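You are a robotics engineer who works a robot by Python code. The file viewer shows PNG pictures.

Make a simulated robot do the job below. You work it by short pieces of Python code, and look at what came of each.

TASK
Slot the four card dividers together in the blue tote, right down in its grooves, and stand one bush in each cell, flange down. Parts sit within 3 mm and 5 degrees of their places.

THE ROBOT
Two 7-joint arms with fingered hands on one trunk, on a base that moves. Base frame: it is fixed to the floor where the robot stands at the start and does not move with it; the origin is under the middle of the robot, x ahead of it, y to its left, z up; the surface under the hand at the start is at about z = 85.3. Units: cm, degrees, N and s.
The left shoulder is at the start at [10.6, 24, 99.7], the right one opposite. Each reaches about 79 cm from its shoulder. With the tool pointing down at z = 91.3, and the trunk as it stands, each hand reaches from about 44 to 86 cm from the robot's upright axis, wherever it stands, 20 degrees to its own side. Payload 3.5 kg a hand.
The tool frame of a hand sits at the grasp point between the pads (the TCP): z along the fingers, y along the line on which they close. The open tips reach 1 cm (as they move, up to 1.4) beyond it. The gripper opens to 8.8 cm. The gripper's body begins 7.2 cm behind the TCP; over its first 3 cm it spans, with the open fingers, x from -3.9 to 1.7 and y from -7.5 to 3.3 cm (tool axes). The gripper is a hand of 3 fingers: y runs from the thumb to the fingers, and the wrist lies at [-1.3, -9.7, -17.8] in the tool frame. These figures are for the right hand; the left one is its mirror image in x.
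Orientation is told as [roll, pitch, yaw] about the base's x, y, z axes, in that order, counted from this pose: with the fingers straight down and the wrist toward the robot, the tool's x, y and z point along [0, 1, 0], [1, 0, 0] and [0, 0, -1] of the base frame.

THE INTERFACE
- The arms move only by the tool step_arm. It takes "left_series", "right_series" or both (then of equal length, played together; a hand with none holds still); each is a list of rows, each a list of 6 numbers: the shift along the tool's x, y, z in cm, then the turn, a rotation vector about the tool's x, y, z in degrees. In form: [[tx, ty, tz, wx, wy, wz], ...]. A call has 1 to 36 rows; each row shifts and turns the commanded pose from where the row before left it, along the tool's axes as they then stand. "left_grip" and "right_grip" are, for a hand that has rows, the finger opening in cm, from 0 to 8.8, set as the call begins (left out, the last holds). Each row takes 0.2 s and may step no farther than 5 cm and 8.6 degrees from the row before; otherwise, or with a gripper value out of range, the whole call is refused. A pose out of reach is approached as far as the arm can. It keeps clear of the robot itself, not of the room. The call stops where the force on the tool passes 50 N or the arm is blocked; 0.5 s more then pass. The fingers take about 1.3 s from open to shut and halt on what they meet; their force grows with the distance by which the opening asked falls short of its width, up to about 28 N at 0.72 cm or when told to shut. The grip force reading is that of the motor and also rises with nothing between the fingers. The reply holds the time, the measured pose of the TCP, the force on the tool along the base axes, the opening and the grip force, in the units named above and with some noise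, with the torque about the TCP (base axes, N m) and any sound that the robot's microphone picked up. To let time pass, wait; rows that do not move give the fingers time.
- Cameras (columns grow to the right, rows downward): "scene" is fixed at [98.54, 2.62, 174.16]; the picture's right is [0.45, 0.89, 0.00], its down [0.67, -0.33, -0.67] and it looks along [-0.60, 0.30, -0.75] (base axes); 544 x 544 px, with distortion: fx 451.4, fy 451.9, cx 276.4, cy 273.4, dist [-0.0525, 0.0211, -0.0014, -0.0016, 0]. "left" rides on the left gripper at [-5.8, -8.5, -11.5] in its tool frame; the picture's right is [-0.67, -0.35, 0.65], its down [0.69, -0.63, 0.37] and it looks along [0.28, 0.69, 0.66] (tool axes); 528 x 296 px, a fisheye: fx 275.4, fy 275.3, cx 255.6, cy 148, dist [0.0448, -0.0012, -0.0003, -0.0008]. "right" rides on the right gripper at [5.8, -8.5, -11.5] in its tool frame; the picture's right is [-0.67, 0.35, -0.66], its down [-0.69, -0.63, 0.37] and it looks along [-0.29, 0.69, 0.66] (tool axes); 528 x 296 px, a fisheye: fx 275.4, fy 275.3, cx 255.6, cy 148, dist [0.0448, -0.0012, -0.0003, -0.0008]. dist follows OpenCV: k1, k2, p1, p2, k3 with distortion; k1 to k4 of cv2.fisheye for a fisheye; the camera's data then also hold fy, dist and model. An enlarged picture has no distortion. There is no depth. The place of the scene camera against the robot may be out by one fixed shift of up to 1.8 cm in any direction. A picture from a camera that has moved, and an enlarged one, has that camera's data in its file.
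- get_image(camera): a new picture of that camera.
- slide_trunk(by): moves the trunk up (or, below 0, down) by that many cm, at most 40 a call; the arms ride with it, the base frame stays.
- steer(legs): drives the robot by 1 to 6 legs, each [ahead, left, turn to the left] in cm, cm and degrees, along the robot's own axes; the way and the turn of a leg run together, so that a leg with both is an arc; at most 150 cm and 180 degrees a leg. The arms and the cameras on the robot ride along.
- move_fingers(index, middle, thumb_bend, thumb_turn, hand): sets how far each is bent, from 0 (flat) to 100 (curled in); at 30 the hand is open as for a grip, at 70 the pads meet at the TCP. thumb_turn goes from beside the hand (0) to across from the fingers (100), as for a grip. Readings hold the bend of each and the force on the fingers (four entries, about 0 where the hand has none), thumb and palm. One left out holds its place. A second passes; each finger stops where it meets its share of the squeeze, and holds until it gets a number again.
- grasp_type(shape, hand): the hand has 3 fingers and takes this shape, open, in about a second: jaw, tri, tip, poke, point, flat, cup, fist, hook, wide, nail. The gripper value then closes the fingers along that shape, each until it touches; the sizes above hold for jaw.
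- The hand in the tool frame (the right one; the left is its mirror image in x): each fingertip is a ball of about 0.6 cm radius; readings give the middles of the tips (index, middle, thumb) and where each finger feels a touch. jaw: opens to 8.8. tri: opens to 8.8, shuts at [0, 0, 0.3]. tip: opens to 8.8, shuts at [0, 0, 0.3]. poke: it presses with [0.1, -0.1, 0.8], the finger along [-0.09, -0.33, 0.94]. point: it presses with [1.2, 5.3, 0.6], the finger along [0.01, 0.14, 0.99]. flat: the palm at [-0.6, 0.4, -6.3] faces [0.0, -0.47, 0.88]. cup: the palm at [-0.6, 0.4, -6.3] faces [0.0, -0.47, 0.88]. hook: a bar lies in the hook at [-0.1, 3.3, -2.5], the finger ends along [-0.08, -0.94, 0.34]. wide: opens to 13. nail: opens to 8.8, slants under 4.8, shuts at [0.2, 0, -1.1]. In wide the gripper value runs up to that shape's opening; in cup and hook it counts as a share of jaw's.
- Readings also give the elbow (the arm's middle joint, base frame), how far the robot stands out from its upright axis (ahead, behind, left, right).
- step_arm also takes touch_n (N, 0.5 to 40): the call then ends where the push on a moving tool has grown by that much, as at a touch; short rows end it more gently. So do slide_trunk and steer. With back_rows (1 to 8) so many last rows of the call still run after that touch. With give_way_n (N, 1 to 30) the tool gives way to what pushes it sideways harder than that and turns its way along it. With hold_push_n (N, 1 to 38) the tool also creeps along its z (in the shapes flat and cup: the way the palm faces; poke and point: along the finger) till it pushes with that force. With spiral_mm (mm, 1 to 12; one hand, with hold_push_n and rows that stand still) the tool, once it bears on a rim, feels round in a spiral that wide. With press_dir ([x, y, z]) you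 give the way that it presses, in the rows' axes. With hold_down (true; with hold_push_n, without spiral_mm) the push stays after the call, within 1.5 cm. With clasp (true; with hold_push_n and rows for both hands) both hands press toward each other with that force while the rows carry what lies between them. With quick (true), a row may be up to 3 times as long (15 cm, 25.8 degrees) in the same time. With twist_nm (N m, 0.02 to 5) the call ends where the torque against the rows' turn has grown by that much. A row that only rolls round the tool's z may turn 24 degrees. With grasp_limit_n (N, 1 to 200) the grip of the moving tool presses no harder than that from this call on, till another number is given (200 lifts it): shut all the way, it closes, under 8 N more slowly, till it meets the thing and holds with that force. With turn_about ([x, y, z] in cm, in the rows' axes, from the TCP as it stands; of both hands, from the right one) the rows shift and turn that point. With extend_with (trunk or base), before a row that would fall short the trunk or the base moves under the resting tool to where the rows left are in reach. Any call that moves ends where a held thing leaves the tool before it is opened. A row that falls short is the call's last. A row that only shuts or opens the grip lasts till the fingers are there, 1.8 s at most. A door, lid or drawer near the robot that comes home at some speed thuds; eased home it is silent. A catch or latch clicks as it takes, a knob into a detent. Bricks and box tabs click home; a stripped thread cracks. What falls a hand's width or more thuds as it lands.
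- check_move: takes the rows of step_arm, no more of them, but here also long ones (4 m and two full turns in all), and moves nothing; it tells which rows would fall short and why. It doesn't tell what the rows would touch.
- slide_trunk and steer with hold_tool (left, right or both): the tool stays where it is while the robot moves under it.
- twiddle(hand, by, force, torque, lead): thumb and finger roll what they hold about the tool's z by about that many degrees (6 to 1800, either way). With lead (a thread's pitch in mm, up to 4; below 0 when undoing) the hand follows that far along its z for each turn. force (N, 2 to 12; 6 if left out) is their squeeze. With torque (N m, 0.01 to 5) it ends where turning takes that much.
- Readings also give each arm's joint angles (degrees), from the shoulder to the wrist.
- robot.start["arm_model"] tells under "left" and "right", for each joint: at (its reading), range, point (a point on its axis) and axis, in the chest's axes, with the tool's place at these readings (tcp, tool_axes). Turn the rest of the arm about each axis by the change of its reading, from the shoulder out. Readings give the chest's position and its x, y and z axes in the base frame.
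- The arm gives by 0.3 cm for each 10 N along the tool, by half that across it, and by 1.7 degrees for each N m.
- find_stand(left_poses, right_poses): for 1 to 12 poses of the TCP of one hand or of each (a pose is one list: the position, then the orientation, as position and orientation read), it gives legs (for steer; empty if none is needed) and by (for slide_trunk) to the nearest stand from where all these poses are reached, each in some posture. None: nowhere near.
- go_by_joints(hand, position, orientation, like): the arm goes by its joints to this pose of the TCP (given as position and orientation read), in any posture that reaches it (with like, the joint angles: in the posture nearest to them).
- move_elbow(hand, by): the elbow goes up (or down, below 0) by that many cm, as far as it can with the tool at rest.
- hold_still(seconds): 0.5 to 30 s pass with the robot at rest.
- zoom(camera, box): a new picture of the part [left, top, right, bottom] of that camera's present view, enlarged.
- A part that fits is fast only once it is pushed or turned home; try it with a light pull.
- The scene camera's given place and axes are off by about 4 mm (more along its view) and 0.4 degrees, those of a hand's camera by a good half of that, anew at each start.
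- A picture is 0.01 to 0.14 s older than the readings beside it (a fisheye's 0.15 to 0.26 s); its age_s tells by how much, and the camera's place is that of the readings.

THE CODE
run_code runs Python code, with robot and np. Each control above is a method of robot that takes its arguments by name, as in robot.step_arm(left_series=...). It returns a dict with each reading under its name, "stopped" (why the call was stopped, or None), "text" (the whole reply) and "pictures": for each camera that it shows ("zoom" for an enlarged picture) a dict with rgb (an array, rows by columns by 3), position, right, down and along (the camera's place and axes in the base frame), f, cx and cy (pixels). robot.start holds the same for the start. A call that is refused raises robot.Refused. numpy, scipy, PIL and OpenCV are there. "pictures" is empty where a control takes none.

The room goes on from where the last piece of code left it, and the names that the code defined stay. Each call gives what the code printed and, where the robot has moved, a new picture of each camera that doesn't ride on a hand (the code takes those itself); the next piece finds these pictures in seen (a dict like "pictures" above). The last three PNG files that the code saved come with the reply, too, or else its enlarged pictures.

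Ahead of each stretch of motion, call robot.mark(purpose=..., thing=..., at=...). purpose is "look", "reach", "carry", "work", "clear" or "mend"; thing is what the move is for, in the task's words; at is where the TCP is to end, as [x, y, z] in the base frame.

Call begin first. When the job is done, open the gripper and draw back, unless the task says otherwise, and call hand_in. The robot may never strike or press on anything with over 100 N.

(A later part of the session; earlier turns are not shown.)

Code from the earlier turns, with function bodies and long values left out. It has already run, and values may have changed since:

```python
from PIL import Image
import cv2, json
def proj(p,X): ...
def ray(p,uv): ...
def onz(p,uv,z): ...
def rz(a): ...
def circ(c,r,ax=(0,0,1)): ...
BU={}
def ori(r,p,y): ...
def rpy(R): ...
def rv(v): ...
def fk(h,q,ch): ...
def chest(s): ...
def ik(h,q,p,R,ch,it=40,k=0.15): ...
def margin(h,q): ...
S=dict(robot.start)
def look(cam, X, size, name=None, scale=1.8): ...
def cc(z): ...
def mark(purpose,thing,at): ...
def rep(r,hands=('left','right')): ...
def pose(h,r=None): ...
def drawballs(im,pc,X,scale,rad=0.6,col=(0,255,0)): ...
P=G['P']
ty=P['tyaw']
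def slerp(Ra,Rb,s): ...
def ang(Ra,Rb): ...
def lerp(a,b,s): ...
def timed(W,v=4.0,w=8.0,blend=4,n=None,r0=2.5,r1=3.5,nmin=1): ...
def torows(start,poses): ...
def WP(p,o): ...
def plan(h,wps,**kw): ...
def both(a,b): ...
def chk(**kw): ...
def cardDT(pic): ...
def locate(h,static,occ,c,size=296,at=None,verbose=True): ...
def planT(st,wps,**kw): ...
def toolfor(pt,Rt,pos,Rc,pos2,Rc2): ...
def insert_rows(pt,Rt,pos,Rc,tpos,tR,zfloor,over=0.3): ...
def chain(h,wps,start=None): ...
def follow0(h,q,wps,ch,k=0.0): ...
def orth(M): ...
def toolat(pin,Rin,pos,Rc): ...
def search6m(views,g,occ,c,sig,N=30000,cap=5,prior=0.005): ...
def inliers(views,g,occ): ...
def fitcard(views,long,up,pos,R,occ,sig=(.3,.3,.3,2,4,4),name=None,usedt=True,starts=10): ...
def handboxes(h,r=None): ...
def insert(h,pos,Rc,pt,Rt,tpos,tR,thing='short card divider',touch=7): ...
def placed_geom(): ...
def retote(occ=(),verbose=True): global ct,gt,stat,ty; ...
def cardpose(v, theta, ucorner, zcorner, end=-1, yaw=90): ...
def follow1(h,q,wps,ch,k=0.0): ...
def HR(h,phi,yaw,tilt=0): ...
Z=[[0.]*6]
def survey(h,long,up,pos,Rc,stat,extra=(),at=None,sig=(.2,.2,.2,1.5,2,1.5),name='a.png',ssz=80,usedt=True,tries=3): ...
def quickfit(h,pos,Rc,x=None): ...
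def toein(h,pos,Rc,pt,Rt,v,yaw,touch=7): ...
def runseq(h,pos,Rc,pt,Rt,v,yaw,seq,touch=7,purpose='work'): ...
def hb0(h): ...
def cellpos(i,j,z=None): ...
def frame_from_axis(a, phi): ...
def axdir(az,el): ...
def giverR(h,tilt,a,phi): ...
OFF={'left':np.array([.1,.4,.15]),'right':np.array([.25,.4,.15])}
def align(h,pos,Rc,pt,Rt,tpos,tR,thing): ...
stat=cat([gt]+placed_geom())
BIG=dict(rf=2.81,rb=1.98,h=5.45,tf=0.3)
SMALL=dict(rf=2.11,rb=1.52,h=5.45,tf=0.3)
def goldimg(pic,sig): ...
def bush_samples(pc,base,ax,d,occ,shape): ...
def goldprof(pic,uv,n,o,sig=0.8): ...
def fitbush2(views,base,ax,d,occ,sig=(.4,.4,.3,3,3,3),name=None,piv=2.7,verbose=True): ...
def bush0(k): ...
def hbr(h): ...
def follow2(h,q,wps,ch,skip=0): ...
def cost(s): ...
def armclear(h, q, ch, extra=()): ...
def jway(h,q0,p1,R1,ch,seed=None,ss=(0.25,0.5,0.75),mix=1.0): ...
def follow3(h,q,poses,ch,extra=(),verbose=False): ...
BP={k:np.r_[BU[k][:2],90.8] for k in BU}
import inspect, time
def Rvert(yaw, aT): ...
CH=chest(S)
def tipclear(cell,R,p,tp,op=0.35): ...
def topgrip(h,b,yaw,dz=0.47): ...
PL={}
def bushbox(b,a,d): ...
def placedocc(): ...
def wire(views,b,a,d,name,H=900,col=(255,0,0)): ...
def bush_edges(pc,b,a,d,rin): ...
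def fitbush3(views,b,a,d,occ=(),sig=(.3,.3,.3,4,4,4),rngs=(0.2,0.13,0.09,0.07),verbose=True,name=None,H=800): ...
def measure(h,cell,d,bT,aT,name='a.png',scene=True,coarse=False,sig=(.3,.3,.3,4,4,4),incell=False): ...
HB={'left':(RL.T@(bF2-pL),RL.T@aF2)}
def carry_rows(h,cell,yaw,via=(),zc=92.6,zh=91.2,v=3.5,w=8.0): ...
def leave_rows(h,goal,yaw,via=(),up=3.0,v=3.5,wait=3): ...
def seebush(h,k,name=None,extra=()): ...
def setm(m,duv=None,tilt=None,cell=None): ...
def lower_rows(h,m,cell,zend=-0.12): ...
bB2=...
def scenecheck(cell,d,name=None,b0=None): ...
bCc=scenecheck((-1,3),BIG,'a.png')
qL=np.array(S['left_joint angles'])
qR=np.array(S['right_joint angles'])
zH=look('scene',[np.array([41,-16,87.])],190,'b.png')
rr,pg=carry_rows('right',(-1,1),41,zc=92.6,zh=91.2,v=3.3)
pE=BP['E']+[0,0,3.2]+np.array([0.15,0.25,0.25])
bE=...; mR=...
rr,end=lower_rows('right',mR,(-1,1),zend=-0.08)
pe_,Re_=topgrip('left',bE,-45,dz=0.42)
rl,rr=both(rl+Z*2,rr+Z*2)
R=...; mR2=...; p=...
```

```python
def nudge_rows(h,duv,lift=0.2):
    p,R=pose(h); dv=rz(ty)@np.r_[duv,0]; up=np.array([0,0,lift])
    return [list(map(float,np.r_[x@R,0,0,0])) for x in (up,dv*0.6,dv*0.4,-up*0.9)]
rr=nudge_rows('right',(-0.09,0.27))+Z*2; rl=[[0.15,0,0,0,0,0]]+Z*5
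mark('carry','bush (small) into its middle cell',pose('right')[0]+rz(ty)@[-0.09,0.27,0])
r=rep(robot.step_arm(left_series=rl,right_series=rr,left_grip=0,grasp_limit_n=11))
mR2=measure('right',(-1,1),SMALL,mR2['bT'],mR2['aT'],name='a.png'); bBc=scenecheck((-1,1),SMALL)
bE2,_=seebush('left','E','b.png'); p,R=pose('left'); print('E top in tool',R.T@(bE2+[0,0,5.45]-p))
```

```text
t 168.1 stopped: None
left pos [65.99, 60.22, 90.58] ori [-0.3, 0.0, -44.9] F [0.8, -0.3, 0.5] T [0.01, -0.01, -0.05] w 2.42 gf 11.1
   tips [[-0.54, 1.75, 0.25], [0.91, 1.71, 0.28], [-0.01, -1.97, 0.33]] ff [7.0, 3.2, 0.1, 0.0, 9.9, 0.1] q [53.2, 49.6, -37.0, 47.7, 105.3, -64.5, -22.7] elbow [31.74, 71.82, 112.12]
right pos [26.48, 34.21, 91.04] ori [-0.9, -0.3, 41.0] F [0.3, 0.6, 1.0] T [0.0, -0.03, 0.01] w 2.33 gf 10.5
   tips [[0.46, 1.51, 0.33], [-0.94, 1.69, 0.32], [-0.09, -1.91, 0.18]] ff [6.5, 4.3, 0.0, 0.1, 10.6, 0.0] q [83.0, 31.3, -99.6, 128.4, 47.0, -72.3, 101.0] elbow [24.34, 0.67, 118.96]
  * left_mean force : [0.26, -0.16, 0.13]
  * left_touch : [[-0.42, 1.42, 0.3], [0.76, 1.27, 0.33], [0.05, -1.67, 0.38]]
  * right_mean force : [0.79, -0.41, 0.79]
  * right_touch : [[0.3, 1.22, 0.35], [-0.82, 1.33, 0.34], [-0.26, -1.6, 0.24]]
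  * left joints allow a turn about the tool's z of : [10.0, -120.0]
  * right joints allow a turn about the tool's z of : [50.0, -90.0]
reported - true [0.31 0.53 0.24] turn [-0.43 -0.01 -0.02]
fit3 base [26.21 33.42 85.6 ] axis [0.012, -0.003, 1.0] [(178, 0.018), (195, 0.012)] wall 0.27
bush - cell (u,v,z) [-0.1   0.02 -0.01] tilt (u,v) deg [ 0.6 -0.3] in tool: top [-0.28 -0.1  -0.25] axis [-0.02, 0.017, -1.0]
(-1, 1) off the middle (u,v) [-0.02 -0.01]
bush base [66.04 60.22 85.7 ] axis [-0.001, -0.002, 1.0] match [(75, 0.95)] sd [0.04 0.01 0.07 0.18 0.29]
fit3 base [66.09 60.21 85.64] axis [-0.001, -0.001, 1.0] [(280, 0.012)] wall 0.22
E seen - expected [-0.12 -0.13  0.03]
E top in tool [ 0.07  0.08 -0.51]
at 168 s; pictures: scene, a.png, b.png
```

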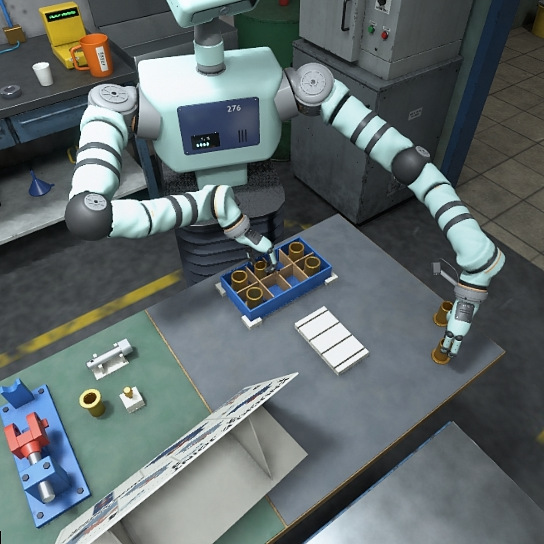

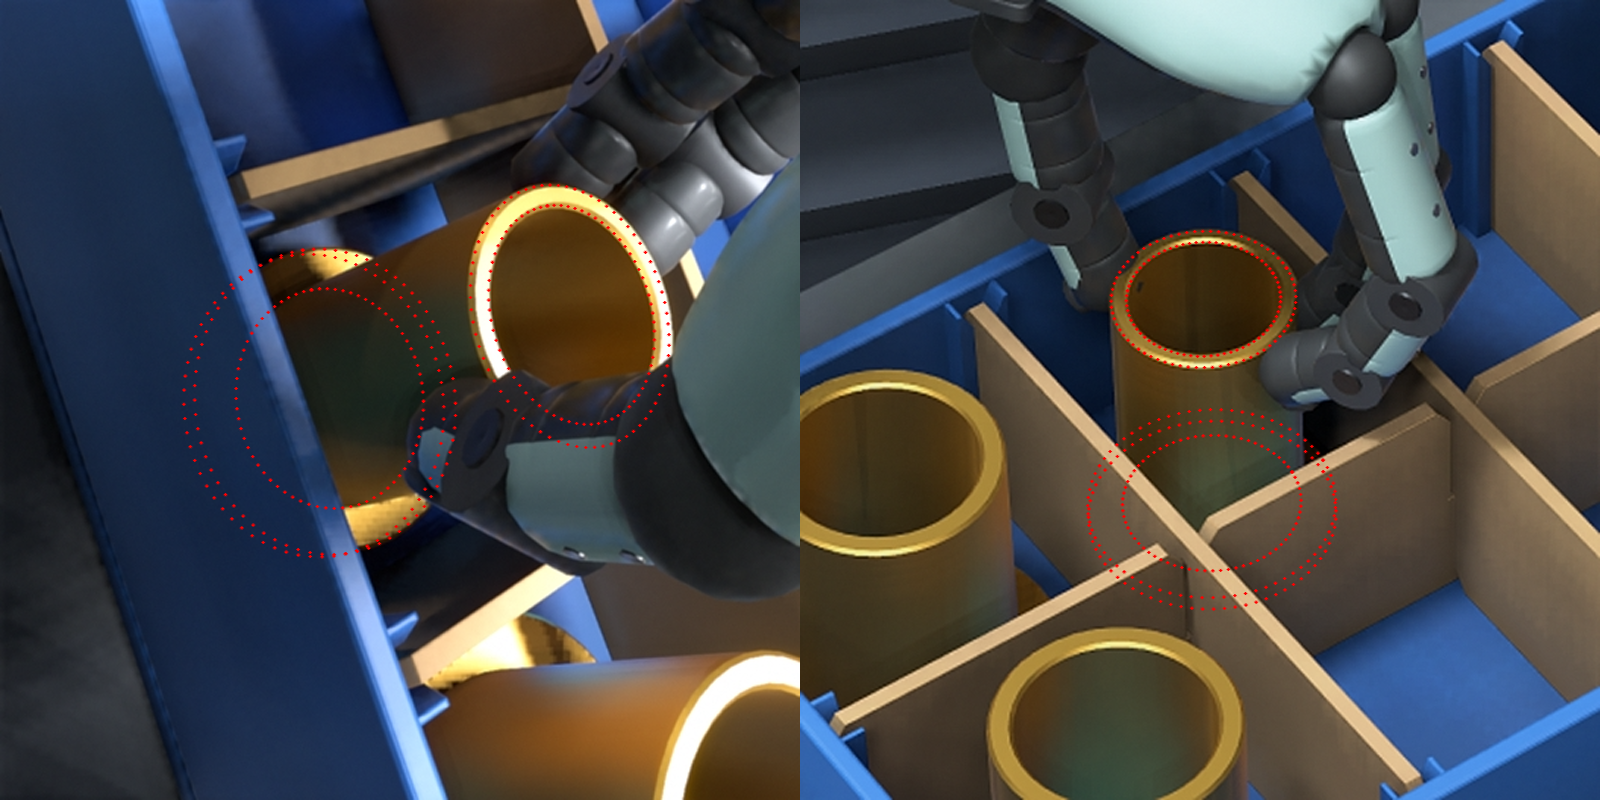

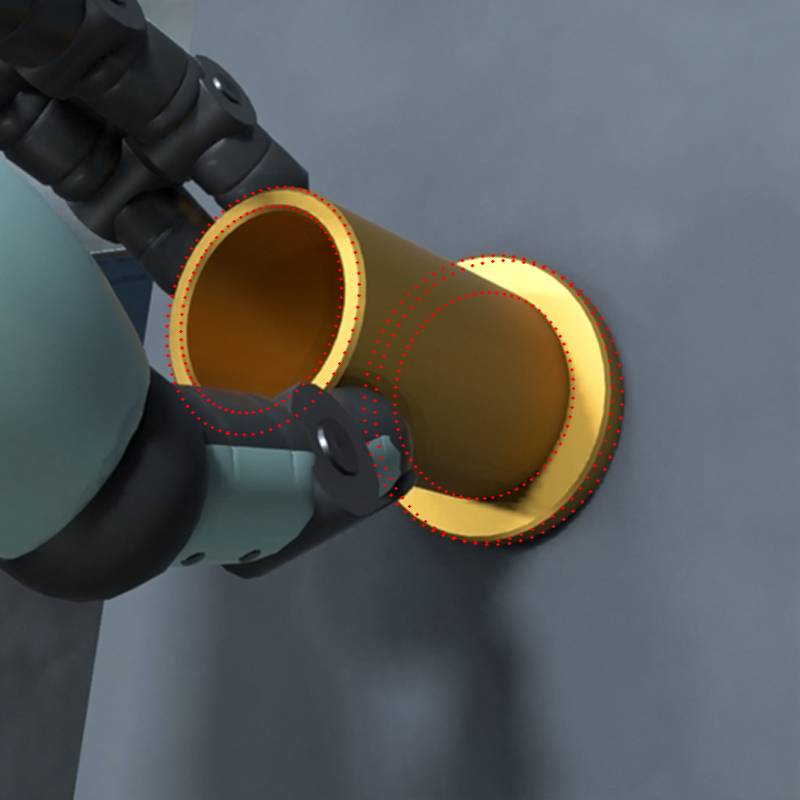

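```python
PL[(-1,1)]=(bBc,SMALL)
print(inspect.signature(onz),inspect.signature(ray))
pcH=cc(zH); U=lambda u,v:(np.array([u,v])+0.5)/1.8-0.5
def vert(bot,top,z0=85.35):
    B_=np.array(onz(pcH,U(*bot),z0)).reshape(3); zs=np.arange(z0,110,0.05); uv=proj(pcH,np.c_[np.tile(B_[:2],(len(zs),1)),zs]); e=np.linalg.norm(uv-U(*top),axis=1); return B_.round(1),round(zs[e.argmin()],1),round(e.min(),1)
O=lambda u,v,z:np.array(onz(pcH,U(u,v),z)).reshape(3).round(1)
print('block',vert((670,537),(660,513)),vert((750,490),(740,467)),O(622,447,87.3),O(703,401,87.3))
print('knob',vert((681,457),(660,416),87.3))
print('cradle',O(507,370,85.35),O(670,287,85.35),vert((551,334),(526,296),85.7),vert((654,277),(632,241),85.7))
print('pin',O(462,297,88.3),O(680,195,88.3))
print('plate',O(247,393,86.2),O(472,965,86.2))
print('vblock',vert((187,470),(108,368),86.2))
print('clevis',[O(185,540,z) for z in (92,94,96)],[O(245,590,z) for z in (91,93)])
print('pillar',vert((372,917),(284,868),86.2),O(262,762,95))
zs=look('scene',[np.r_[BU['H'][:2],88]],52); bH,aH=fitbush2([(zs,cc(zs))],*bush0('H'),SMALL,[],sig=(.3,.3,.01,.05,.05,.05),name='a.png')
```

```text
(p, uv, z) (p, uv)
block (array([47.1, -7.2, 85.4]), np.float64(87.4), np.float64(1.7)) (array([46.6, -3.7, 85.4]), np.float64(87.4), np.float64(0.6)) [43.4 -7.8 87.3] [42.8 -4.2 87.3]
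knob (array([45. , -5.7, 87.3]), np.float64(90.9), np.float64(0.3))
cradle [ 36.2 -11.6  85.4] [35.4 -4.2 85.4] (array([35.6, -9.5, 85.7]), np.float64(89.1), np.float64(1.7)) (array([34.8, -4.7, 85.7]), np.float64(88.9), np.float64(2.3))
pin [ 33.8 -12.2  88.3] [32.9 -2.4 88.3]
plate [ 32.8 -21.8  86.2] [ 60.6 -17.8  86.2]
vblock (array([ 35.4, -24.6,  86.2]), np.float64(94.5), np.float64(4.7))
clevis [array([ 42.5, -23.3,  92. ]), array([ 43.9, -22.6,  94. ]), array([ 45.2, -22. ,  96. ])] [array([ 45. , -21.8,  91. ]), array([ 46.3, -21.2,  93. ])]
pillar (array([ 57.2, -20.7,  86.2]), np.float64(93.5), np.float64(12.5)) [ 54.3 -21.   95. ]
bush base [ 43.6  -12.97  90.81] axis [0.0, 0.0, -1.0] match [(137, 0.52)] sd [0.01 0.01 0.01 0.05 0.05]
at 168 s; pictures: a.png
```

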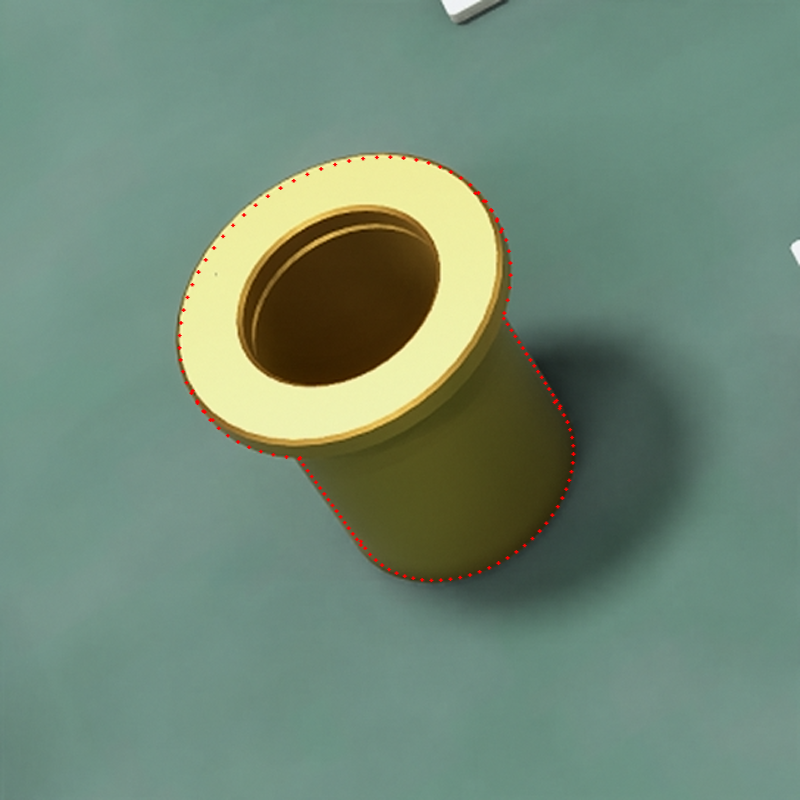

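```python
BU['H']=np.r_[bH[:2],BU['H'][2:]]
def boxpts(lo,hi,st=0.8):
    g=[np.linspace(a,b,max(2,int((b-a)/st)+1)) for a,b in zip(lo,hi)]; return np.stack(np.meshgrid(*g),-1).reshape(-1,3)
OBS={'block':boxpts((42.7,-7.9,86),(47.2,-3.6,87.5)),'knob':boxpts((44.1,-6.6,87.5),(45.9,-4.8,91.2)),'pin':boxpts((31.5,-13,87),(36.2,-2,90)),
     'vblock':boxpts((33.5,-30,90),(36,-24.3,94.8)),'clevis':boxpts((41.5,-28,89),(50,-21,95.5)),'pillar':boxpts((53.5,-27,90),(58.5,-20.3,95.5))}
sg_=np.array([[53.5,17.4,85.4],[67.6,20.8,111.9]]); dsg=rz(8.5)@np.array([0,-1.,0])
OBS['sign']=np.concatenate([sg_[0]+(sg_[1]-sg_[0])*s+np.outer(np.arange(0,45,1.5),dsg) for s in np.linspace(0,1,20)])
def lboxes(h,w):
    sg=1 if h=='right' else -1; yf=w/2+0.6; yt=-yf
    return [(np.array(c),np.array(hh)) for c,hh in [([-0.2*sg,yf+0.9,-0.3],[1.45,1.4,1.2]),([-0.2*sg,max(yf+2.2,3.1),-4.5],[1.7,1.3,3.2]),([0,yt-0.3,-0.7],[0.8,0.9,1.6]),([0,min(yt-0.8,-2.2),-4.6],[1.4,1.6,2.4]),([-1.1*sg,-2,-10],[2.8,5.5,3.2]),([-1.3*sg,-8,-15.5],[4.2,5,4]),([5.8*sg,-8.8,-12.2],[2.0,2.2,2.2]),([3.5*sg,-8,-13],[2.5,1.5,1.5])]]
def handdist(h,p,R,w,X):
    Q=(X-p)@R; return min(np.linalg.norm(np.maximum(np.abs(Q-c)-hh,0),axis=1).min() for c,hh in lboxes(h,w))
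def armdist(h,q,X):
    _,_,pts,_=fk(h,q,CH); A_=np.concatenate([pts[a]+(pts[b]-pts[a])*np.linspace(0,1,8)[:,None] for a,b in((2,3),(3,4),(4,5),(5,6))]); return np.linalg.norm(A_[:,None]-X[None,::3],axis=2).min()-4.5
GD=2.5; GP=np.array([-0.12,-0.05,0.3])
def pickH(T_,yaw):
    R=ori(-T_,0,yaw); return bH+[0,0,-GD]-R@GP,R
qR=np.array(S['right_joint angles']); CH=chest(S); PICK={}
for T_ in (40,-40):
  for yaw in (-20,0,20,40,60,80,100):
    p,R=pickH(T_,yaw); pre=p-R[:,2]*6.5
    ps=timed([pose('right'),(pose('right')[0]+[0,0,4],pose('right')[1]),(pre+[0,0,4],R),(pre,R),(p,R)],blend=2)
    res,q=follow3('right',qR,ps,CH); PICK[(T_,yaw)]=(p,R,q)
    print(T_,yaw,res,{k:(round(float(handdist('right',p,R,5.6,X)),1),round(float(armdist('right',q,X)),1)) for k,X in OBS.items() if min(handdist('right',p,R,5.6,X),armdist('right',q,X))<5})
```

```text
40 -20 {'m': 12, 'clear': 14.1, 'e': 0.0, 'jump': 8, 'tot': 74, 'n': 18, 'q': [84.0, 52.0, -114.0, 83.0, 62.0, -79.0, 96.0]} {'block': (2.4, 8.0), 'knob': (1.4, 5.2), 'pin': (2.5, 6.8), 'clevis': (4.6, 14.1)}
40 0 {'m': 11, 'clear': 14.1, 'e': 0.0, 'jump': 6, 'tot': 70, 'n': 18, 'q': [81.0, 60.0, -113.0, 92.0, 41.0, -65.0, 85.0]} {'block': (2.9, 9.1), 'knob': (1.4, 6.9), 'pin': (1.7, 5.5)}
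40 20 {'m': 9, 'clear': 14.1, 'e': 0.0, 'jump': 6, 'tot': 77, 'n': 18, 'q': [77.0, 68.0, -110.0, 95.0, 20.0, -45.0, 73.0]} {'block': (1.6, 10.3), 'knob': (0.5, 8.6), 'pin': (0.8, 5.1)}
40 40 {'m': 8, 'clear': 14.1, 'e': 0.0, 'jump': 8, 'tot': 94, 'n': 18, 'q': [68.0, 74.0, -100.0, 92.0, 0.0, -19.0, 58.0]} {'block': (0.4, 11.4), 'knob': (0.0, 10.1), 'pin': (1.0, 5.1), 'clevis': (4.5, 9.4)}
40 60 {'m': 8, 'clear': 14.1, 'e': 0.0, 'jump': 13, 'tot': 123, 'n': 18, 'q': [65.0, 75.0, -96.0, 83.0, 12.0, 11.0, 17.0]} {'block': (0.0, 12.5), 'knob': (0.0, 11.6), 'pin': (2.3, 5.2), 'clevis': (3.6, 7.2)}
40 80 {'m': 8, 'clear': 14.1, 'e': 0.0, 'jump': 10, 'tot': 146, 'n': 19, 'q': [78.0, 68.0, -121.0, 68.0, 15.0, 44.0, -6.0]} {'block': (0.0, 13.5), 'knob': (0.0, 12.8), 'pin': (2.9, 6.2), 'vblock': (1.7, 4.8), 'clevis': (1.5, 4.9)}
40 100 {'m': 8, 'clear': 14.1, 'e': 0.0, 'jump': 13, 'tot': 178, 'n': 19, 'q': [76.0, 57.0, -127.0, 45.0, 0.0, 77.0, -19.0]} {'block': (0.0, 14.2), 'knob': (0.6, 13.7), 'pin': (2.1, 8.0), 'vblock': (0.0, 3.2), 'clevis': (0.1, 2.8)}
-40 -20 {'m': 0, 'clear': 12.7, 'e': 1.0, 'jump': 18, 'tot': 159, 'n': 20, 'q': [83.0, 64.0, -137.0, 66.0, 51.0, 37.0, 92.0]} {'block': (3.5, 14.0), 'pin': (1.2, 6.1), 'vblock': (0.6, 2.3), 'clevis': (0.0, 3.9), 'pillar': (4.9, 14.9)}
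-40 0 {'m': 0, 'clear': 12.7, 'e': 3.1, 'jump': 24, 'tot': 204, 'n': 20, 'q': [76.0, 53.0, -141.0, 39.0, 27.0, 69.0, 95.0]} {'block': (3.8, 14.7), 'knob': (5.0, 14.6), 'pin': (2.0, 8.4), 'vblock': (0.0, 1.1), 'clevis': (0.0, 1.5), 'pillar': (3.1, 11.9)}
-40 20 {'m': 0, 'clear': 14.1, 'e': 5.3, 'jump': 43, 'tot': 318, 'n': 20, 'q': [70.0, 47.0, -131.0, 21.0, 1.0, 93.0, 87.0]} {'block': (2.4, 14.1), 'knob': (3.8, 13.4), 'pin': (2.8, 9.2), 'vblock': (0.0, 3.4), 'clevis': (0.0, 1.5), 'pillar': (2.7, 10.2)}
-40 40 {'m': 0, 'clear': 14.3, 'e': 9.5, 'jump': 44, 'tot': 339, 'n': 20, 'q': [66.0, 38.0, -55.0, 2.0, 164.0, -126.0, -23.0]} {'block': (1.1, 13.9), 'knob': (2.0, 12.8), 'pin': (3.8, 9.4), 'vblock': (3.6, 5.4), 'clevis': (0.0, 2.9), 'pillar': (0.8, 10.6)}
-40 60 {'m': 0, 'clear': 14.2, 'e': 12.0, 'jump': 46, 'tot': 354, 'n': 20, 'q': [64.0, 44.0, -54.0, 22.0, 164.0, -139.0, -16.0]} {'block': (0.2, 14.0), 'knob': (0.8, 12.1), 'clevis': (0.0, 5.5), 'pillar': (0.1, 10.9)}
-40 80 {'m': 0, 'clear': 14.2, 'e': 21.5, 'jump': 41, 'tot': 354, 'n': 20, 'q': [73.0, 33.0, 5.0, 2.0, 161.0, -164.0, 34.0]} {'block': (0.0, 16.7), 'knob': (0.0, 13.6), 'clevis': (0.0, 10.7), 'pillar': (0.0, 12.0)}
-40 100 {'m': 0, 'clear': 14.3, 'e': 26.0, 'jump': 40, 'tot': 370, 'n': 19, 'q': [75.0, 31.0, 6.0, 2.0, 164.0, -164.0, 62.0]} {'block': (0.0, 17.5), 'knob': (0.0, 14.2), 'clevis': (1.3, 12.3), 'pillar': (0.0, 12.6), 'sign': (4.5, 17.0)}
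at 168 s; pictures: none, as the robot has not moved
```

```python
T_H=38
for yaw in (-40,-30,-20,-12):
    p,R=pickH(T_H,yaw); pre=p-R[:,2]*6.5
    ps=timed([pose('right'),(pose('right')[0]+[0,0,4],pose('right')[1]),(pre+[0,0,4],R),(pre,R),(p,R)],blend=2)
    res,q=follow3('right',qR,ps,CH); PICK[yaw]=(p,R,q)
    print(yaw,res,{k:round(float(handdist('right',p,R,5.6,X)),1) for k,X in OBS.items() if handdist('right',p,R,5.6,X)<5})
def fq(h,q,ps):
    wm=999;mj=0;tot=0;we=0
    for pp,RR in ps:
        q0=q; q,e,a=ik(h,q,pp,RR,CH,it=3,k=0); wm=min(wm,margin(h,q)); d_=np.abs(q-q0).max(); mj=max(mj,d_); tot+=d_; we=max(we,e)
        if we>1.5: return None
    return wm,mj,tot,len(ps),q
def seg(A_,B_):
    n=max(2,int(np.ceil(max(np.linalg.norm(A_[0]-B_[0])/5,ang(A_[1],B_[1])/12)))); return [lerp(A_,B_,s) for s in np.linspace(0,1,n+1)[1:]]
t=np.radians(T_H); FbG=np.c_[[np.cos(t),0,-np.sin(t)],[0,1,0],[np.sin(t),0,np.cos(t)]]   # bush frame in the right tool frame
def adir(az,el): return rz(az)@np.array([0,np.cos(np.radians(el)),np.sin(np.radians(el))])   # flange -> free end, toward the left hand
def giverH(Xg,a,phi): R=frame_from_axis(a,phi)@FbG.T; return Xg-R@GP,R
def takerH(Xg,a,phi): R=frame_from_axis(-a,phi); return Xg+a*(5.45-GD)-R@np.array([0.15,-0.05,-0.5]),R
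pP,RP,qP=PICK[-20]; print(RP@FbG[:,2])
up=(pP+[0,0,9],RP); qU=fq('right',qP,seg((pP,RP),up))[4]
LS=WP(cellpos(-1,2,95),(0,0,-138)); qLS=ik('left',[41,48,-52,122,118,-92,-28],*LS,CH,k=0)[0]
t0=time.time(); RES=[]
for x in (38,46):
 for y in (16,26):
  for z in (104,112):
   for az in (-15,10,35):
    for el in (15,35):
        Xg=np.array([x,y,z],float); a=adir(az,el); G_=[];T2=[]
        for phi in range(-120,121,30):
            g=giverH(Xg,a,phi); r_=fq('right',qU,seg(up,g))
            if r_ and r_[0]>8: G_.append((phi,)+r_+(armclear('right',r_[4],CH),))
            k_=takerH(Xg,a,phi); r_=fq('left',qLS,seg(LS,k_))
            if r_ and r_[0]>8: T2.append((phi,)+r_+(armclear('left',r_[4],CH),abs(k_[1][2,0])))
        RES.append((x,y,z,az,el,G_,T2))
print(time.time()-t0)
```

```text
-40 {'m': 12, 'clear': 14.2, 'e': 0.0, 'jump': 11, 'tot': 89, 'n': 19, 'q': [84.0, 44.0, -114.0, 69.0, 82.0, -88.0, 103.0]} {'block': 1.9, 'knob': 0.8, 'pin': 3.4, 'clevis': 3.2}
-30 {'m': 12, 'clear': 14.2, 'e': 0.0, 'jump': 9, 'tot': 79, 'n': 19, 'q': [84.0, 48.0, -114.0, 77.0, 72.0, -83.0, 100.0]} {'block': 2.2, 'knob': 1.2, 'pin': 2.9, 'clevis': 3.8}
-20 {'m': 11, 'clear': 14.3, 'e': 0.0, 'jump': 8, 'tot': 74, 'n': 18, 'q': [83.0, 53.0, -113.0, 84.0, 61.0, -77.0, 95.0]} {'block': 2.5, 'knob': 1.6, 'pin': 2.4, 'clevis': 4.6}
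-12 {'m': 11, 'clear': 14.3, 'e': 0.0, 'jump': 7, 'tot': 72, 'n': 18, 'q': [83.0, 56.0, -113.0, 88.0, 53.0, -72.0, 91.0]} {'block': 2.8, 'knob': 1.7, 'pin': 2.1}
[-0. -0. -1.]
23.92842411994934
at 168 s; pictures: none, as the robot has not moved
```

```python
def boxsurf(h,w):
    out=[]
    for c,hh in lboxes(h,w):
        g=np.stack(np.meshgrid(*[np.linspace(-1,1,4)]*3),-1).reshape(-1,3); out.append(c+g*hh)
    return out
def hh_clear(g,k_,wg=2.4,wt=4.5):
    Bs=boxsurf('left',wt); body=np.concatenate(Bs[4:])@k_[1].T+k_[0]; fing=np.concatenate(Bs[:4])@k_[1].T+k_[0]
    Bg=boxsurf('right',wg); bodyg=np.concatenate(Bg[4:])@g[1].T+g[0]
    tg=np.array([[0.5,wg/2+0.5,0.3],[-0.9,wg/2+0.5,0.3],[0,-wg/2-0.7,0.3]])@g[1].T+g[0]; tt=np.array([[-0.5,1.7,0.3],[0.9,1.7,0.3],[0,-1.9,0.3]])@k_[1].T+k_[0]
    return round(min(handdist('right',*g,wg,body),handdist('left',*k_,wt,bodyg)),1),round(np.linalg.norm(tg[:,None]-tt[None],axis=2).min()-1.2,2)
CAND=[]
for x,y,z,az,el,G_,T2 in RES:
    Xg=np.array([x,y,z],float); a=adir(az,el)
    for g in G_:
        for k_ in T2:
            if min(g[6],k_[6])<8 or max(g[2],k_[2])>20: continue
            CAND.append((g[3]+2*k_[3]+4*(g[4]+2*k_[4])+60*k_[7],x,y,z,az,el,g,k_))
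CAND.sort(key=lambda c:c[0]); print(len(CAND))
for c in CAND[:25]:
    s,x,y,z,az,el,g,k_=c; Xg=np.array([x,y,z],float); a=adir(az,el); G1=giverH(Xg,a,g[0]); K1=takerH(Xg,a,k_[0])
    print(round(s),x,y,z,az,el,'| giver',g[0],[round(v) for v in g[1:5]],g[5].round(0).astype(int).tolist(),np.round(rpy(G1[1])).astype(int).tolist(),'| taker',k_[0],[round(v) for v in k_[1:5]],k_[5].round(0).astype(int).tolist(),np.round(rpy(K1[1])).astype(int).tolist(),round(k_[7],2),hh_clear(G1,K1))
```

```text
330
252 38 26 104 -15 35 | giver 30 [21, 10, 85, 11] [53, 57, -65, 108, 143, -20, 49] [94, 31, 10] | taker 90 [24, 6, 33, 6] [32, 30, -24, 101, 133, -61, -42] [-12, -54, -90] 0.12 (np.float64(6.2), np.float64(1.18))
259 38 26 112 -15 15 | giver 30 [25, 13, 82, 9] [89, 68, -86, 119, 106, -23, 106] [70, 33, -5] | taker 90 [13, 7, 41, 7] [31, 24, -18, 99, 151, -63, -54] [-14, -74, -90] 0.07 (np.float64(6.2), np.float64(1.18))
262 38 26 112 -15 15 | giver 0 [11, 16, 84, 9] [69, 66, -69, 133, 33, -40, 155] [67, 4, -14] | taker 90 [13, 7, 41, 7] [31, 24, -18, 99, 151, -63, -54] [-14, -74, -90] 0.07 (np.float64(6.1), np.float64(1.19))
263 38 26 112 -15 35 | giver 30 [19, 9, 92, 11] [65, 64, -69, 115, 145, -17, 58] [94, 31, 10] | taker 120 [13, 8, 35, 5] [47, 31, -23, 94, 151, -81, -55] [27, -50, -139] 0.3 (np.float64(6.3), np.float64(0.89))
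265 38 16 112 -15 15 | giver 30 [21, 10, 78, 9] [81, 80, -81, 114, 143, -33, 68] [70, 33, -5] | taker 90 [25, 8, 46, 7] [38, 9, -21, 88, 139, -60, -56] [-14, -74, -90] 0.07 (np.float64(6.2), np.float64(1.18))
269 38 26 112 -15 35 | giver 30 [19, 9, 92, 11] [65, 64, -69, 115, 145, -17, 58] [94, 31, 10] | taker 90 [24, 8, 39, 6] [39, 35, -23, 107, 131, -56, -30] [-12, -54, -90] 0.12 (np.float64(6.2), np.float64(1.18))
269 46 26 112 -15 35 | giver 30 [13, 10, 89, 11] [68, 53, -66, 94, 151, -30, 57] [94, 31, 10] | taker 90 [21, 7, 40, 6] [49, 33, -23, 85, 143, -67, -38] [-12, -54, -90] 0.12 (np.float64(6.2), np.float64(1.18))
272 38 26 104 -15 35 | giver 0 [23, 13, 105, 11] [32, 50, -50, 120, 20, -14, 135] [87, 7, -10] | taker 90 [24, 6, 33, 6] [32, 30, -24, 101, 133, -61, -42] [-12, -54, -90] 0.12 (np.float64(6.1), np.float64(1.19))
272 38 26 104 -15 35 | giver 30 [21, 10, 85, 11] [53, 57, -65, 108, 143, -20, 49] [94, 31, 10] | taker 120 [14, 10, 43, 5] [40, 28, -25, 88, 150, -85, -64] [27, -50, -139] 0.3 (np.float64(6.3), np.float64(0.89))
275 46 26 104 -15 35 | giver 30 [14, 9, 84, 11] [58, 46, -63, 87, 150, -32, 48] [94, 31, 10] | taker 90 [20, 8, 46, 6] [43, 28, -23, 79, 144, -71, -48] [-12, -54, -90] 0.12 (np.float64(6.2), np.float64(1.18))
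278 38 26 112 -15 35 | giver 0 [16, 17, 107, 11] [43, 57, -49, 128, 25, -23, 148] [87, 7, -10] | taker 120 [13, 8, 35, 5] [47, 31, -23, 94, 151, -81, -55] [27, -50, -139] 0.3 (np.float64(6.2), np.float64(1.18))
281 46 26 112 -15 35 | giver 0 [33, 14, 101, 11] [52, 50, -52, 110, 43, -16, 128] [87, 7, -10] | taker 90 [21, 7, 40, 6] [49, 33, -23, 85, 143, -67, -38] [-12, -54, -90] 0.12 (np.float64(6.1), np.float64(1.19))
281 46 26 112 10 15 | giver 0 [31, 8, 72, 10] [70, 54, -64, 97, 133, -25, 33] [67, -3, 9] | taker 90 [23, 8, 51, 8] [28, 17, -10, 100, 129, -49, -61] [10, -75, -90] 0.04 (np.float64(6.1), np.float64(1.19))
284 38 26 112 -15 35 | giver 0 [16, 17, 107, 11] [43, 57, -49, 128, 25, -23, 148] [87, 7, -10] | taker 90 [24, 8, 39, 6] [39, 35, -23, 107, 131, -56, -30] [-12, -54, -90] 0.12 (np.float64(6.1), np.float64(1.19))
287 46 26 104 -15 35 | giver 0 [37, 11, 97, 11] [45, 45, -54, 102, 42, -7, 115] [87, 7, -10] | taker 90 [20, 8, 46, 6] [43, 28, -23, 79, 144, -71, -48] [-12, -54, -90] 0.12 (np.float64(6.1), np.float64(1.19))
288 38 26 112 10 35 | giver 0 [21, 12, 105, 11] [44, 55, -48, 114, 143, -15, 16] [87, -5, 7] | taker 120 [21, 9, 35, 5] [37, 31, -18, 114, 121, -65, -51] [40, -42, -131] 0.48 (np.float64(6.2), np.float64(1.18))
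291 46 26 112 10 15 | giver 30 [8, 12, 86, 9] [83, 48, -73, 79, 156, -58, 52] [69, 26, 18] | taker 90 [23, 8, 51, 8] [28, 17, -10, 100, 129, -49, -61] [10, -75, -90] 0.04 (np.float64(6.2), np.float64(1.18))
292 38 26 112 10 15 | giver 0 [26, 9, 76, 10] [72, 67, -72, 118, 118, -11, 44] [67, -3, 9] | taker 90 [20, 8, 55, 8] [17, 17, -15, 118, 116, -42, -54] [10, -75, -90] 0.04 (np.float64(6.1), np.float64(1.19))
292 38 26 104 -15 35 | giver 0 [23, 13, 105, 11] [32, 50, -50, 120, 20, -14, 135] [87, 7, -10] | taker 120 [14, 10, 43, 5] [40, 28, -25, 88, 150, -85, -64] [27, -50, -139] 0.3 (np.float64(6.2), np.float64(1.18))
292 38 26 112 10 15 | giver 30 [15, 11, 80, 9] [82, 61, -76, 103, 149, -45, 55] [69, 26, 18] | taker 90 [20, 8, 55, 8] [17, 17, -15, 118, 116, -42, -54] [10, -75, -90] 0.04 (np.float64(6.2), np.float64(1.18))
295 46 16 112 -15 15 | giver 30 [17, 10, 79, 9] [81, 67, -77, 93, 147, -42, 67] [70, 33, -5] | taker 90 [12, 10, 60, 7] [51, 10, -17, 64, 152, -71, -62] [-14, -74, -90] 0.07 (np.float64(6.2), np.float64(1.18))
295 46 26 112 10 35 | giver 0 [15, 11, 98, 11] [52, 45, -48, 94, 149, -26, 14] [87, -5, 7] | taker 120 [23, 8, 38, 6] [46, 30, -17, 93, 132, -73, -60] [40, -42, -131] 0.48 (np.float64(6.2), np.float64(1.18))
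297 46 16 112 -15 15 | giver 0 [33, 15, 81, 9] [74, 72, -75, 111, 69, -12, 106] [67, 4, -14] | taker 90 [12, 10, 60, 7] [51, 10, -17, 64, 152, -71, -62] [-14, -74, -90] 0.07 (np.float64(6.1), np.float64(1.19))
297 46 26 112 10 35 | giver 0 [15, 11, 98, 11] [52, 45, -48, 94, 149, -26, 14] [87, -5, 7] | taker 90 [23, 8, 47, 7] [38, 31, -18, 105, 110, -49, -33] [8, -55, -90] 0.08 (np.float64(6.1), np.float64(1.19))
299 38 16 112 -15 35 | giver 0 [22, 18, 111, 11] [39, 75, -47, 122, 134, -2, 36] [87, 7, -10] | taker 90 [24, 8, 40, 7] [47, 20, -28, 97, 117, -53, -27] [-12, -54, -90] 0.12 (np.float64(6.1), np.float64(1.19))
at 168 s; pictures: none, as the robot has not moved
```

```python
pP,RP=pickH(T_H,-16); pP=pP+OFF['right']; pre=pP-RP[:,2]*6.5
def poses(h,rows):
    p,R=pose(h); out=[]
    for r_ in rows: p=p+R@np.array(r_[:3]); R=R@rv(np.array(r_[3:])); out.append((p,R))
    return out
p,R=pose('left'); HB['left']=(R.T@(bE2-p),R.T@np.array([0,0,1.])); print(HB['left'])
OFF['left']=np.array([0.35,0.2,0.2])
rl,pg=carry_rows('left',(1,1),-138,zc=92.6,zh=91.2,v=3.6); rl=Z*1+rl
p,R=pose('right')
rr=leave_rows('right',pre,RP,via=[(p+[1,-3,5.5],slerp(R,RP,0.05)),(pre+[-1,3,4.5],slerp(R,RP,0.95))],up=3.0,v=4)
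print(len(rl),len(rr)); rl,rr=both(rl+Z*2,rr+Z*2)
PR=poses('right',rr); PLf=poses('left',rl); ALL=np.concatenate(list(OBS.values()))
BT=np.concatenate([circ(b+[0,0,5.45],d['rb'],np.array([0,0,1.])) for c,(b,d) in PL.items() if c!=(-1,1)])
print('obstacles',[round(float(handdist('right',p-OFF['right'],R,3.5,ALL)),1) for p,R in PR])
print('bushes',[round(float(handdist('right',p-OFF['right'],R,3.5,BT)),1) for p,R in PR][:12])
print('hands',[round(float(hh_clear(a_,b_)[0])) for a_,b_ in zip(PR,PLf)])
ok=chk(left_series=rl,right_series=rr); print(ok)
```

```text
(array([0.09, 0.08, 4.94]), array([-0.01,  0.  , -1.  ]))
left {'m': 34, 'clear': 18.8, 'e': 0.0, 'jump': 8, 'tot': 69, 'n': 17, 'q': [55.0, 41.0, -51.0, 105.0, 129.0, -99.0, -30.0]}
right {'m': 10, 'clear': 14.1, 'e': 0.0, 'jump': 7, 'tot': 65, 'n': 17, 'q': [90.0, 54.0, -111.0, 91.0, 67.0, -83.0, 94.0]}
18 20
obstacles [28.8, 28.8, 28.8, 29.1, 29.8, 28.5, 25.6, 22.8, 20.4, 18.7, 16.0, 13.3, 10.9, 8.9, 7.2, 5.6, 5.0, 3.0, 2.4, 2.3, 2.3, 2.3]
bushes [2.8, 2.8, 2.8, 2.8, 3.1, 3.9, 4.5, 4.4, 4.9, 7.9, 11.6, 14.2]
hands [33, 33, 34, 34, 32, 30, 29, 28, 25, 22, 20, 19, 17, 15, 15, 16, 18, 20, 20, 21, 21, 21]
True
at 168 s; pictures: scene
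```

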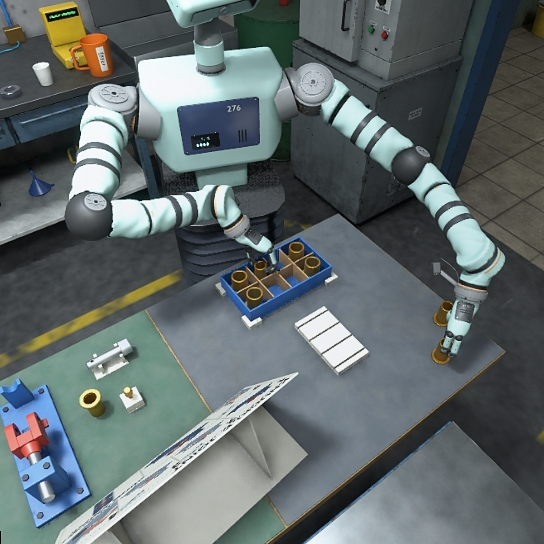

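```python
mark('carry','bush (small) to its middle cell',pg)
r=rep(robot.step_arm(left_series=rl,right_series=rr,right_grip=3.5))
mL=measure('left',(1,1),SMALL,*HB['left'],name='a.png',coarse=True)
bH2,aH2=seebush('right','H','b.png')
V=robot.get_image(camera='right')['pictures']['right']; Image.fromarray(cv2.resize(V['rgb'],None,fx=2,fy=2,interpolation=cv2.INTER_CUBIC)).save('c.png')
```

```text
t 174.3 stopped: None
left pos [33.49, 34.56, 95.96] ori [-0.5, 0.3, -137.9] F [-0.3, 0.8, -1.5] T [0.02, 0.0, -0.01] w 2.41 gf 11.2
   tips [[-0.49, 1.67, 0.32], [0.97, 1.7, 0.27], [0.0, -1.92, 0.21]] ff [7.4, 3.2, 0.0, 0.0, 10.3, 0.0] q [55.8, 41.2, -51.2, 105.2, 128.3, -98.1, -29.5] elbow [32.55, 67.24, 109.88]
right pos [45.07, -8.48, 93.63] ori [-37.9, -0.2, -15.9] F [-0.8, -0.2, 0.2] T [0.0, 0.01, 0.01] w 3.36 gf 0.1
   tips [[0.55, 2.38, 0.39], [-1.0, 2.29, 0.26], [0.0, -2.37, 0.38]] ff [0.1, 0.1, 0.1, 0.1, 0.0, 0.1] q [90.7, 54.6, -111.9, 92.9, 66.1, -83.7, 95.4] elbow [18.73, -8.76, 125.8]
  * left_mean force : [-0.11, -0.08, -1.55]
  * left_touch : [[-0.54, 1.48, 0.28], [0.82, 1.35, 0.3], [-0.05, -1.45, 0.2]]
  * right_mean force : [0.21, 0.04, -0.13]
  * left joints allow a turn about the tool's z of : [210.0, -130.0]
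  * right joints allow a turn about the tool's z of : [70.0, -120.0]
reported - true [0.42 0.44 0.33] turn [ 0.05 -0.07 -0.07]
bush base [33.28 34.09 90.7 ] axis [-0.014, 0.002, 1.0] match [(75, 0.59), (91, 0.59)] sd [0.01 0.02 0.02 0.46 0.23]
fit3 base [33.26 34.11 90.71] axis [0.001, -0.001, 1.0] [(256, 0.018), (321, 0.023)] wall 0.25
bush - cell (u,v,z) [ 0.29 -0.34  5.1 ] tilt (u,v) deg [ 0.  -0.1] in tool: top [ 0.14 -0.13 -0.54] axis [-0.007, -0.003, -1.0]
bush base [ 43.56 -11.91  90.89] axis [-0.001, -0.001, -1.0] match [(114, 0.71)] sd [0.01 0.05 0.04 0.27 0.19]
fit3 base [ 43.58 -11.92  90.89] axis [-0.001, -0.001, -1.0] [(260, 0.018)] wall 0.06
H seen - expected [-0.28  0.66 -0.07]
at 174 s; pictures: scene, a.png, b.png, c.png
```

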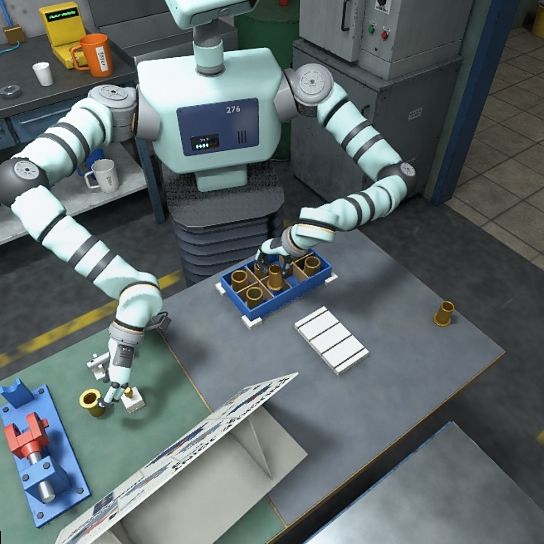

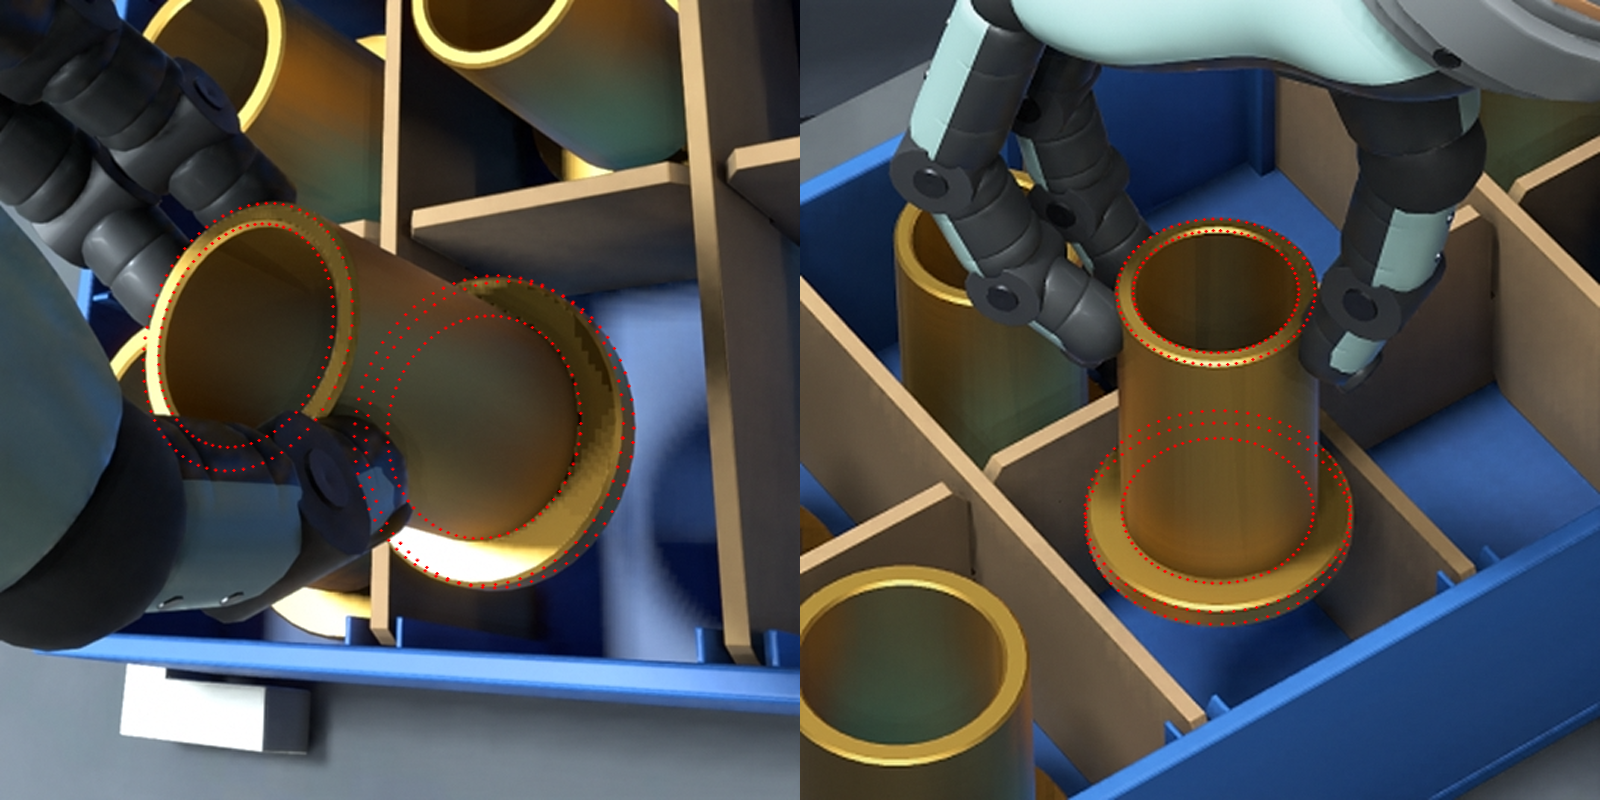

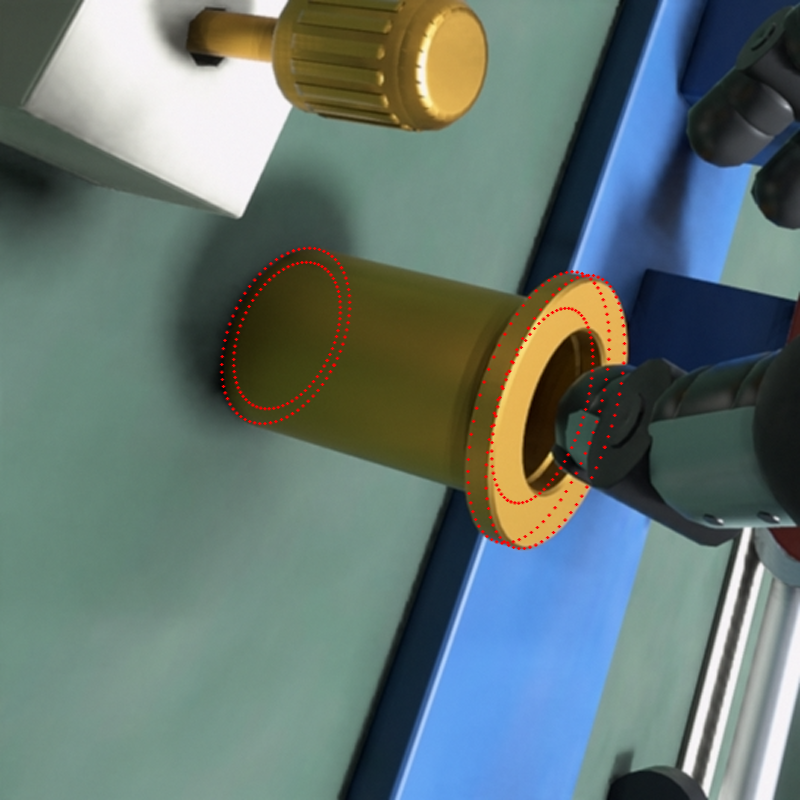

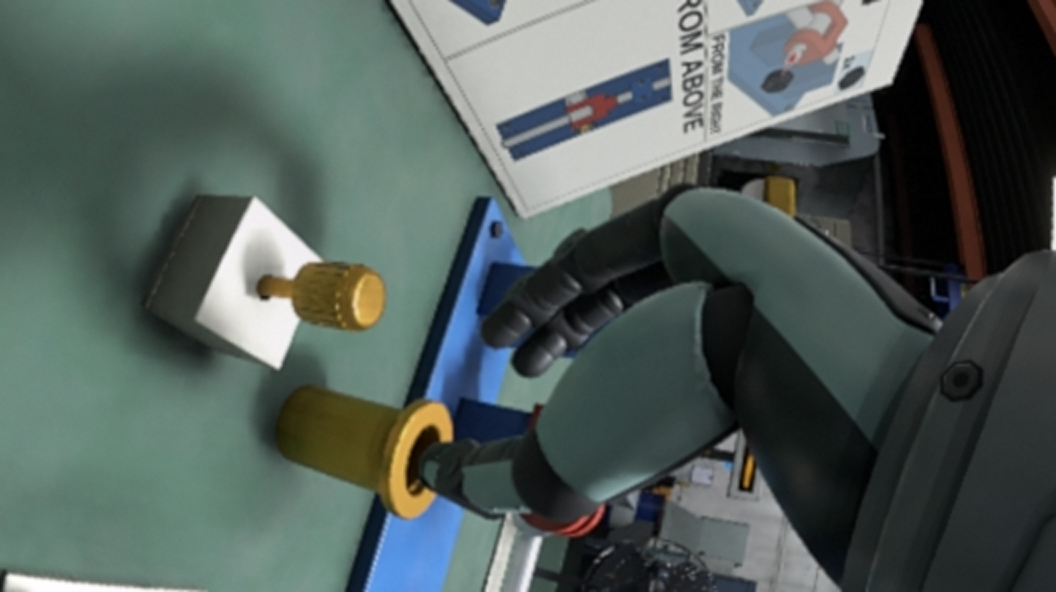

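```python
p,R=pose('right'); tp=p+np.array(S['right_fingertips'])@R.T
zs=look('scene',[np.array([44.5,-10,91.])],70); im=cv2.resize(zs['rgb'],None,fx=1.8,fy=1.8,interpolation=cv2.INTER_CUBIC)
drawballs(im,cc(zs),tp-OFF['right'],1.8,col=(0,255,0)); drawballs(im,cc(zs),tp-(bH2-bH),1.8,col=(255,0,0)); Image.fromarray(im).save('a.png')
V=look('right',[p+R@np.array([0,0,1.5])],200); im=cv2.resize(V['rgb'],None,fx=1.8,fy=1.8,interpolation=cv2.INTER_CUBIC); drawballs(im,cc(V),tp,1.8); Image.fromarray(im).save('b.png')
print(cc(V)['position'],bH2-bH)
```

```text
[40.02  5.07 99.18] [-0.03  1.06  0.08]
at 174 s; pictures: a.png, b.png
```

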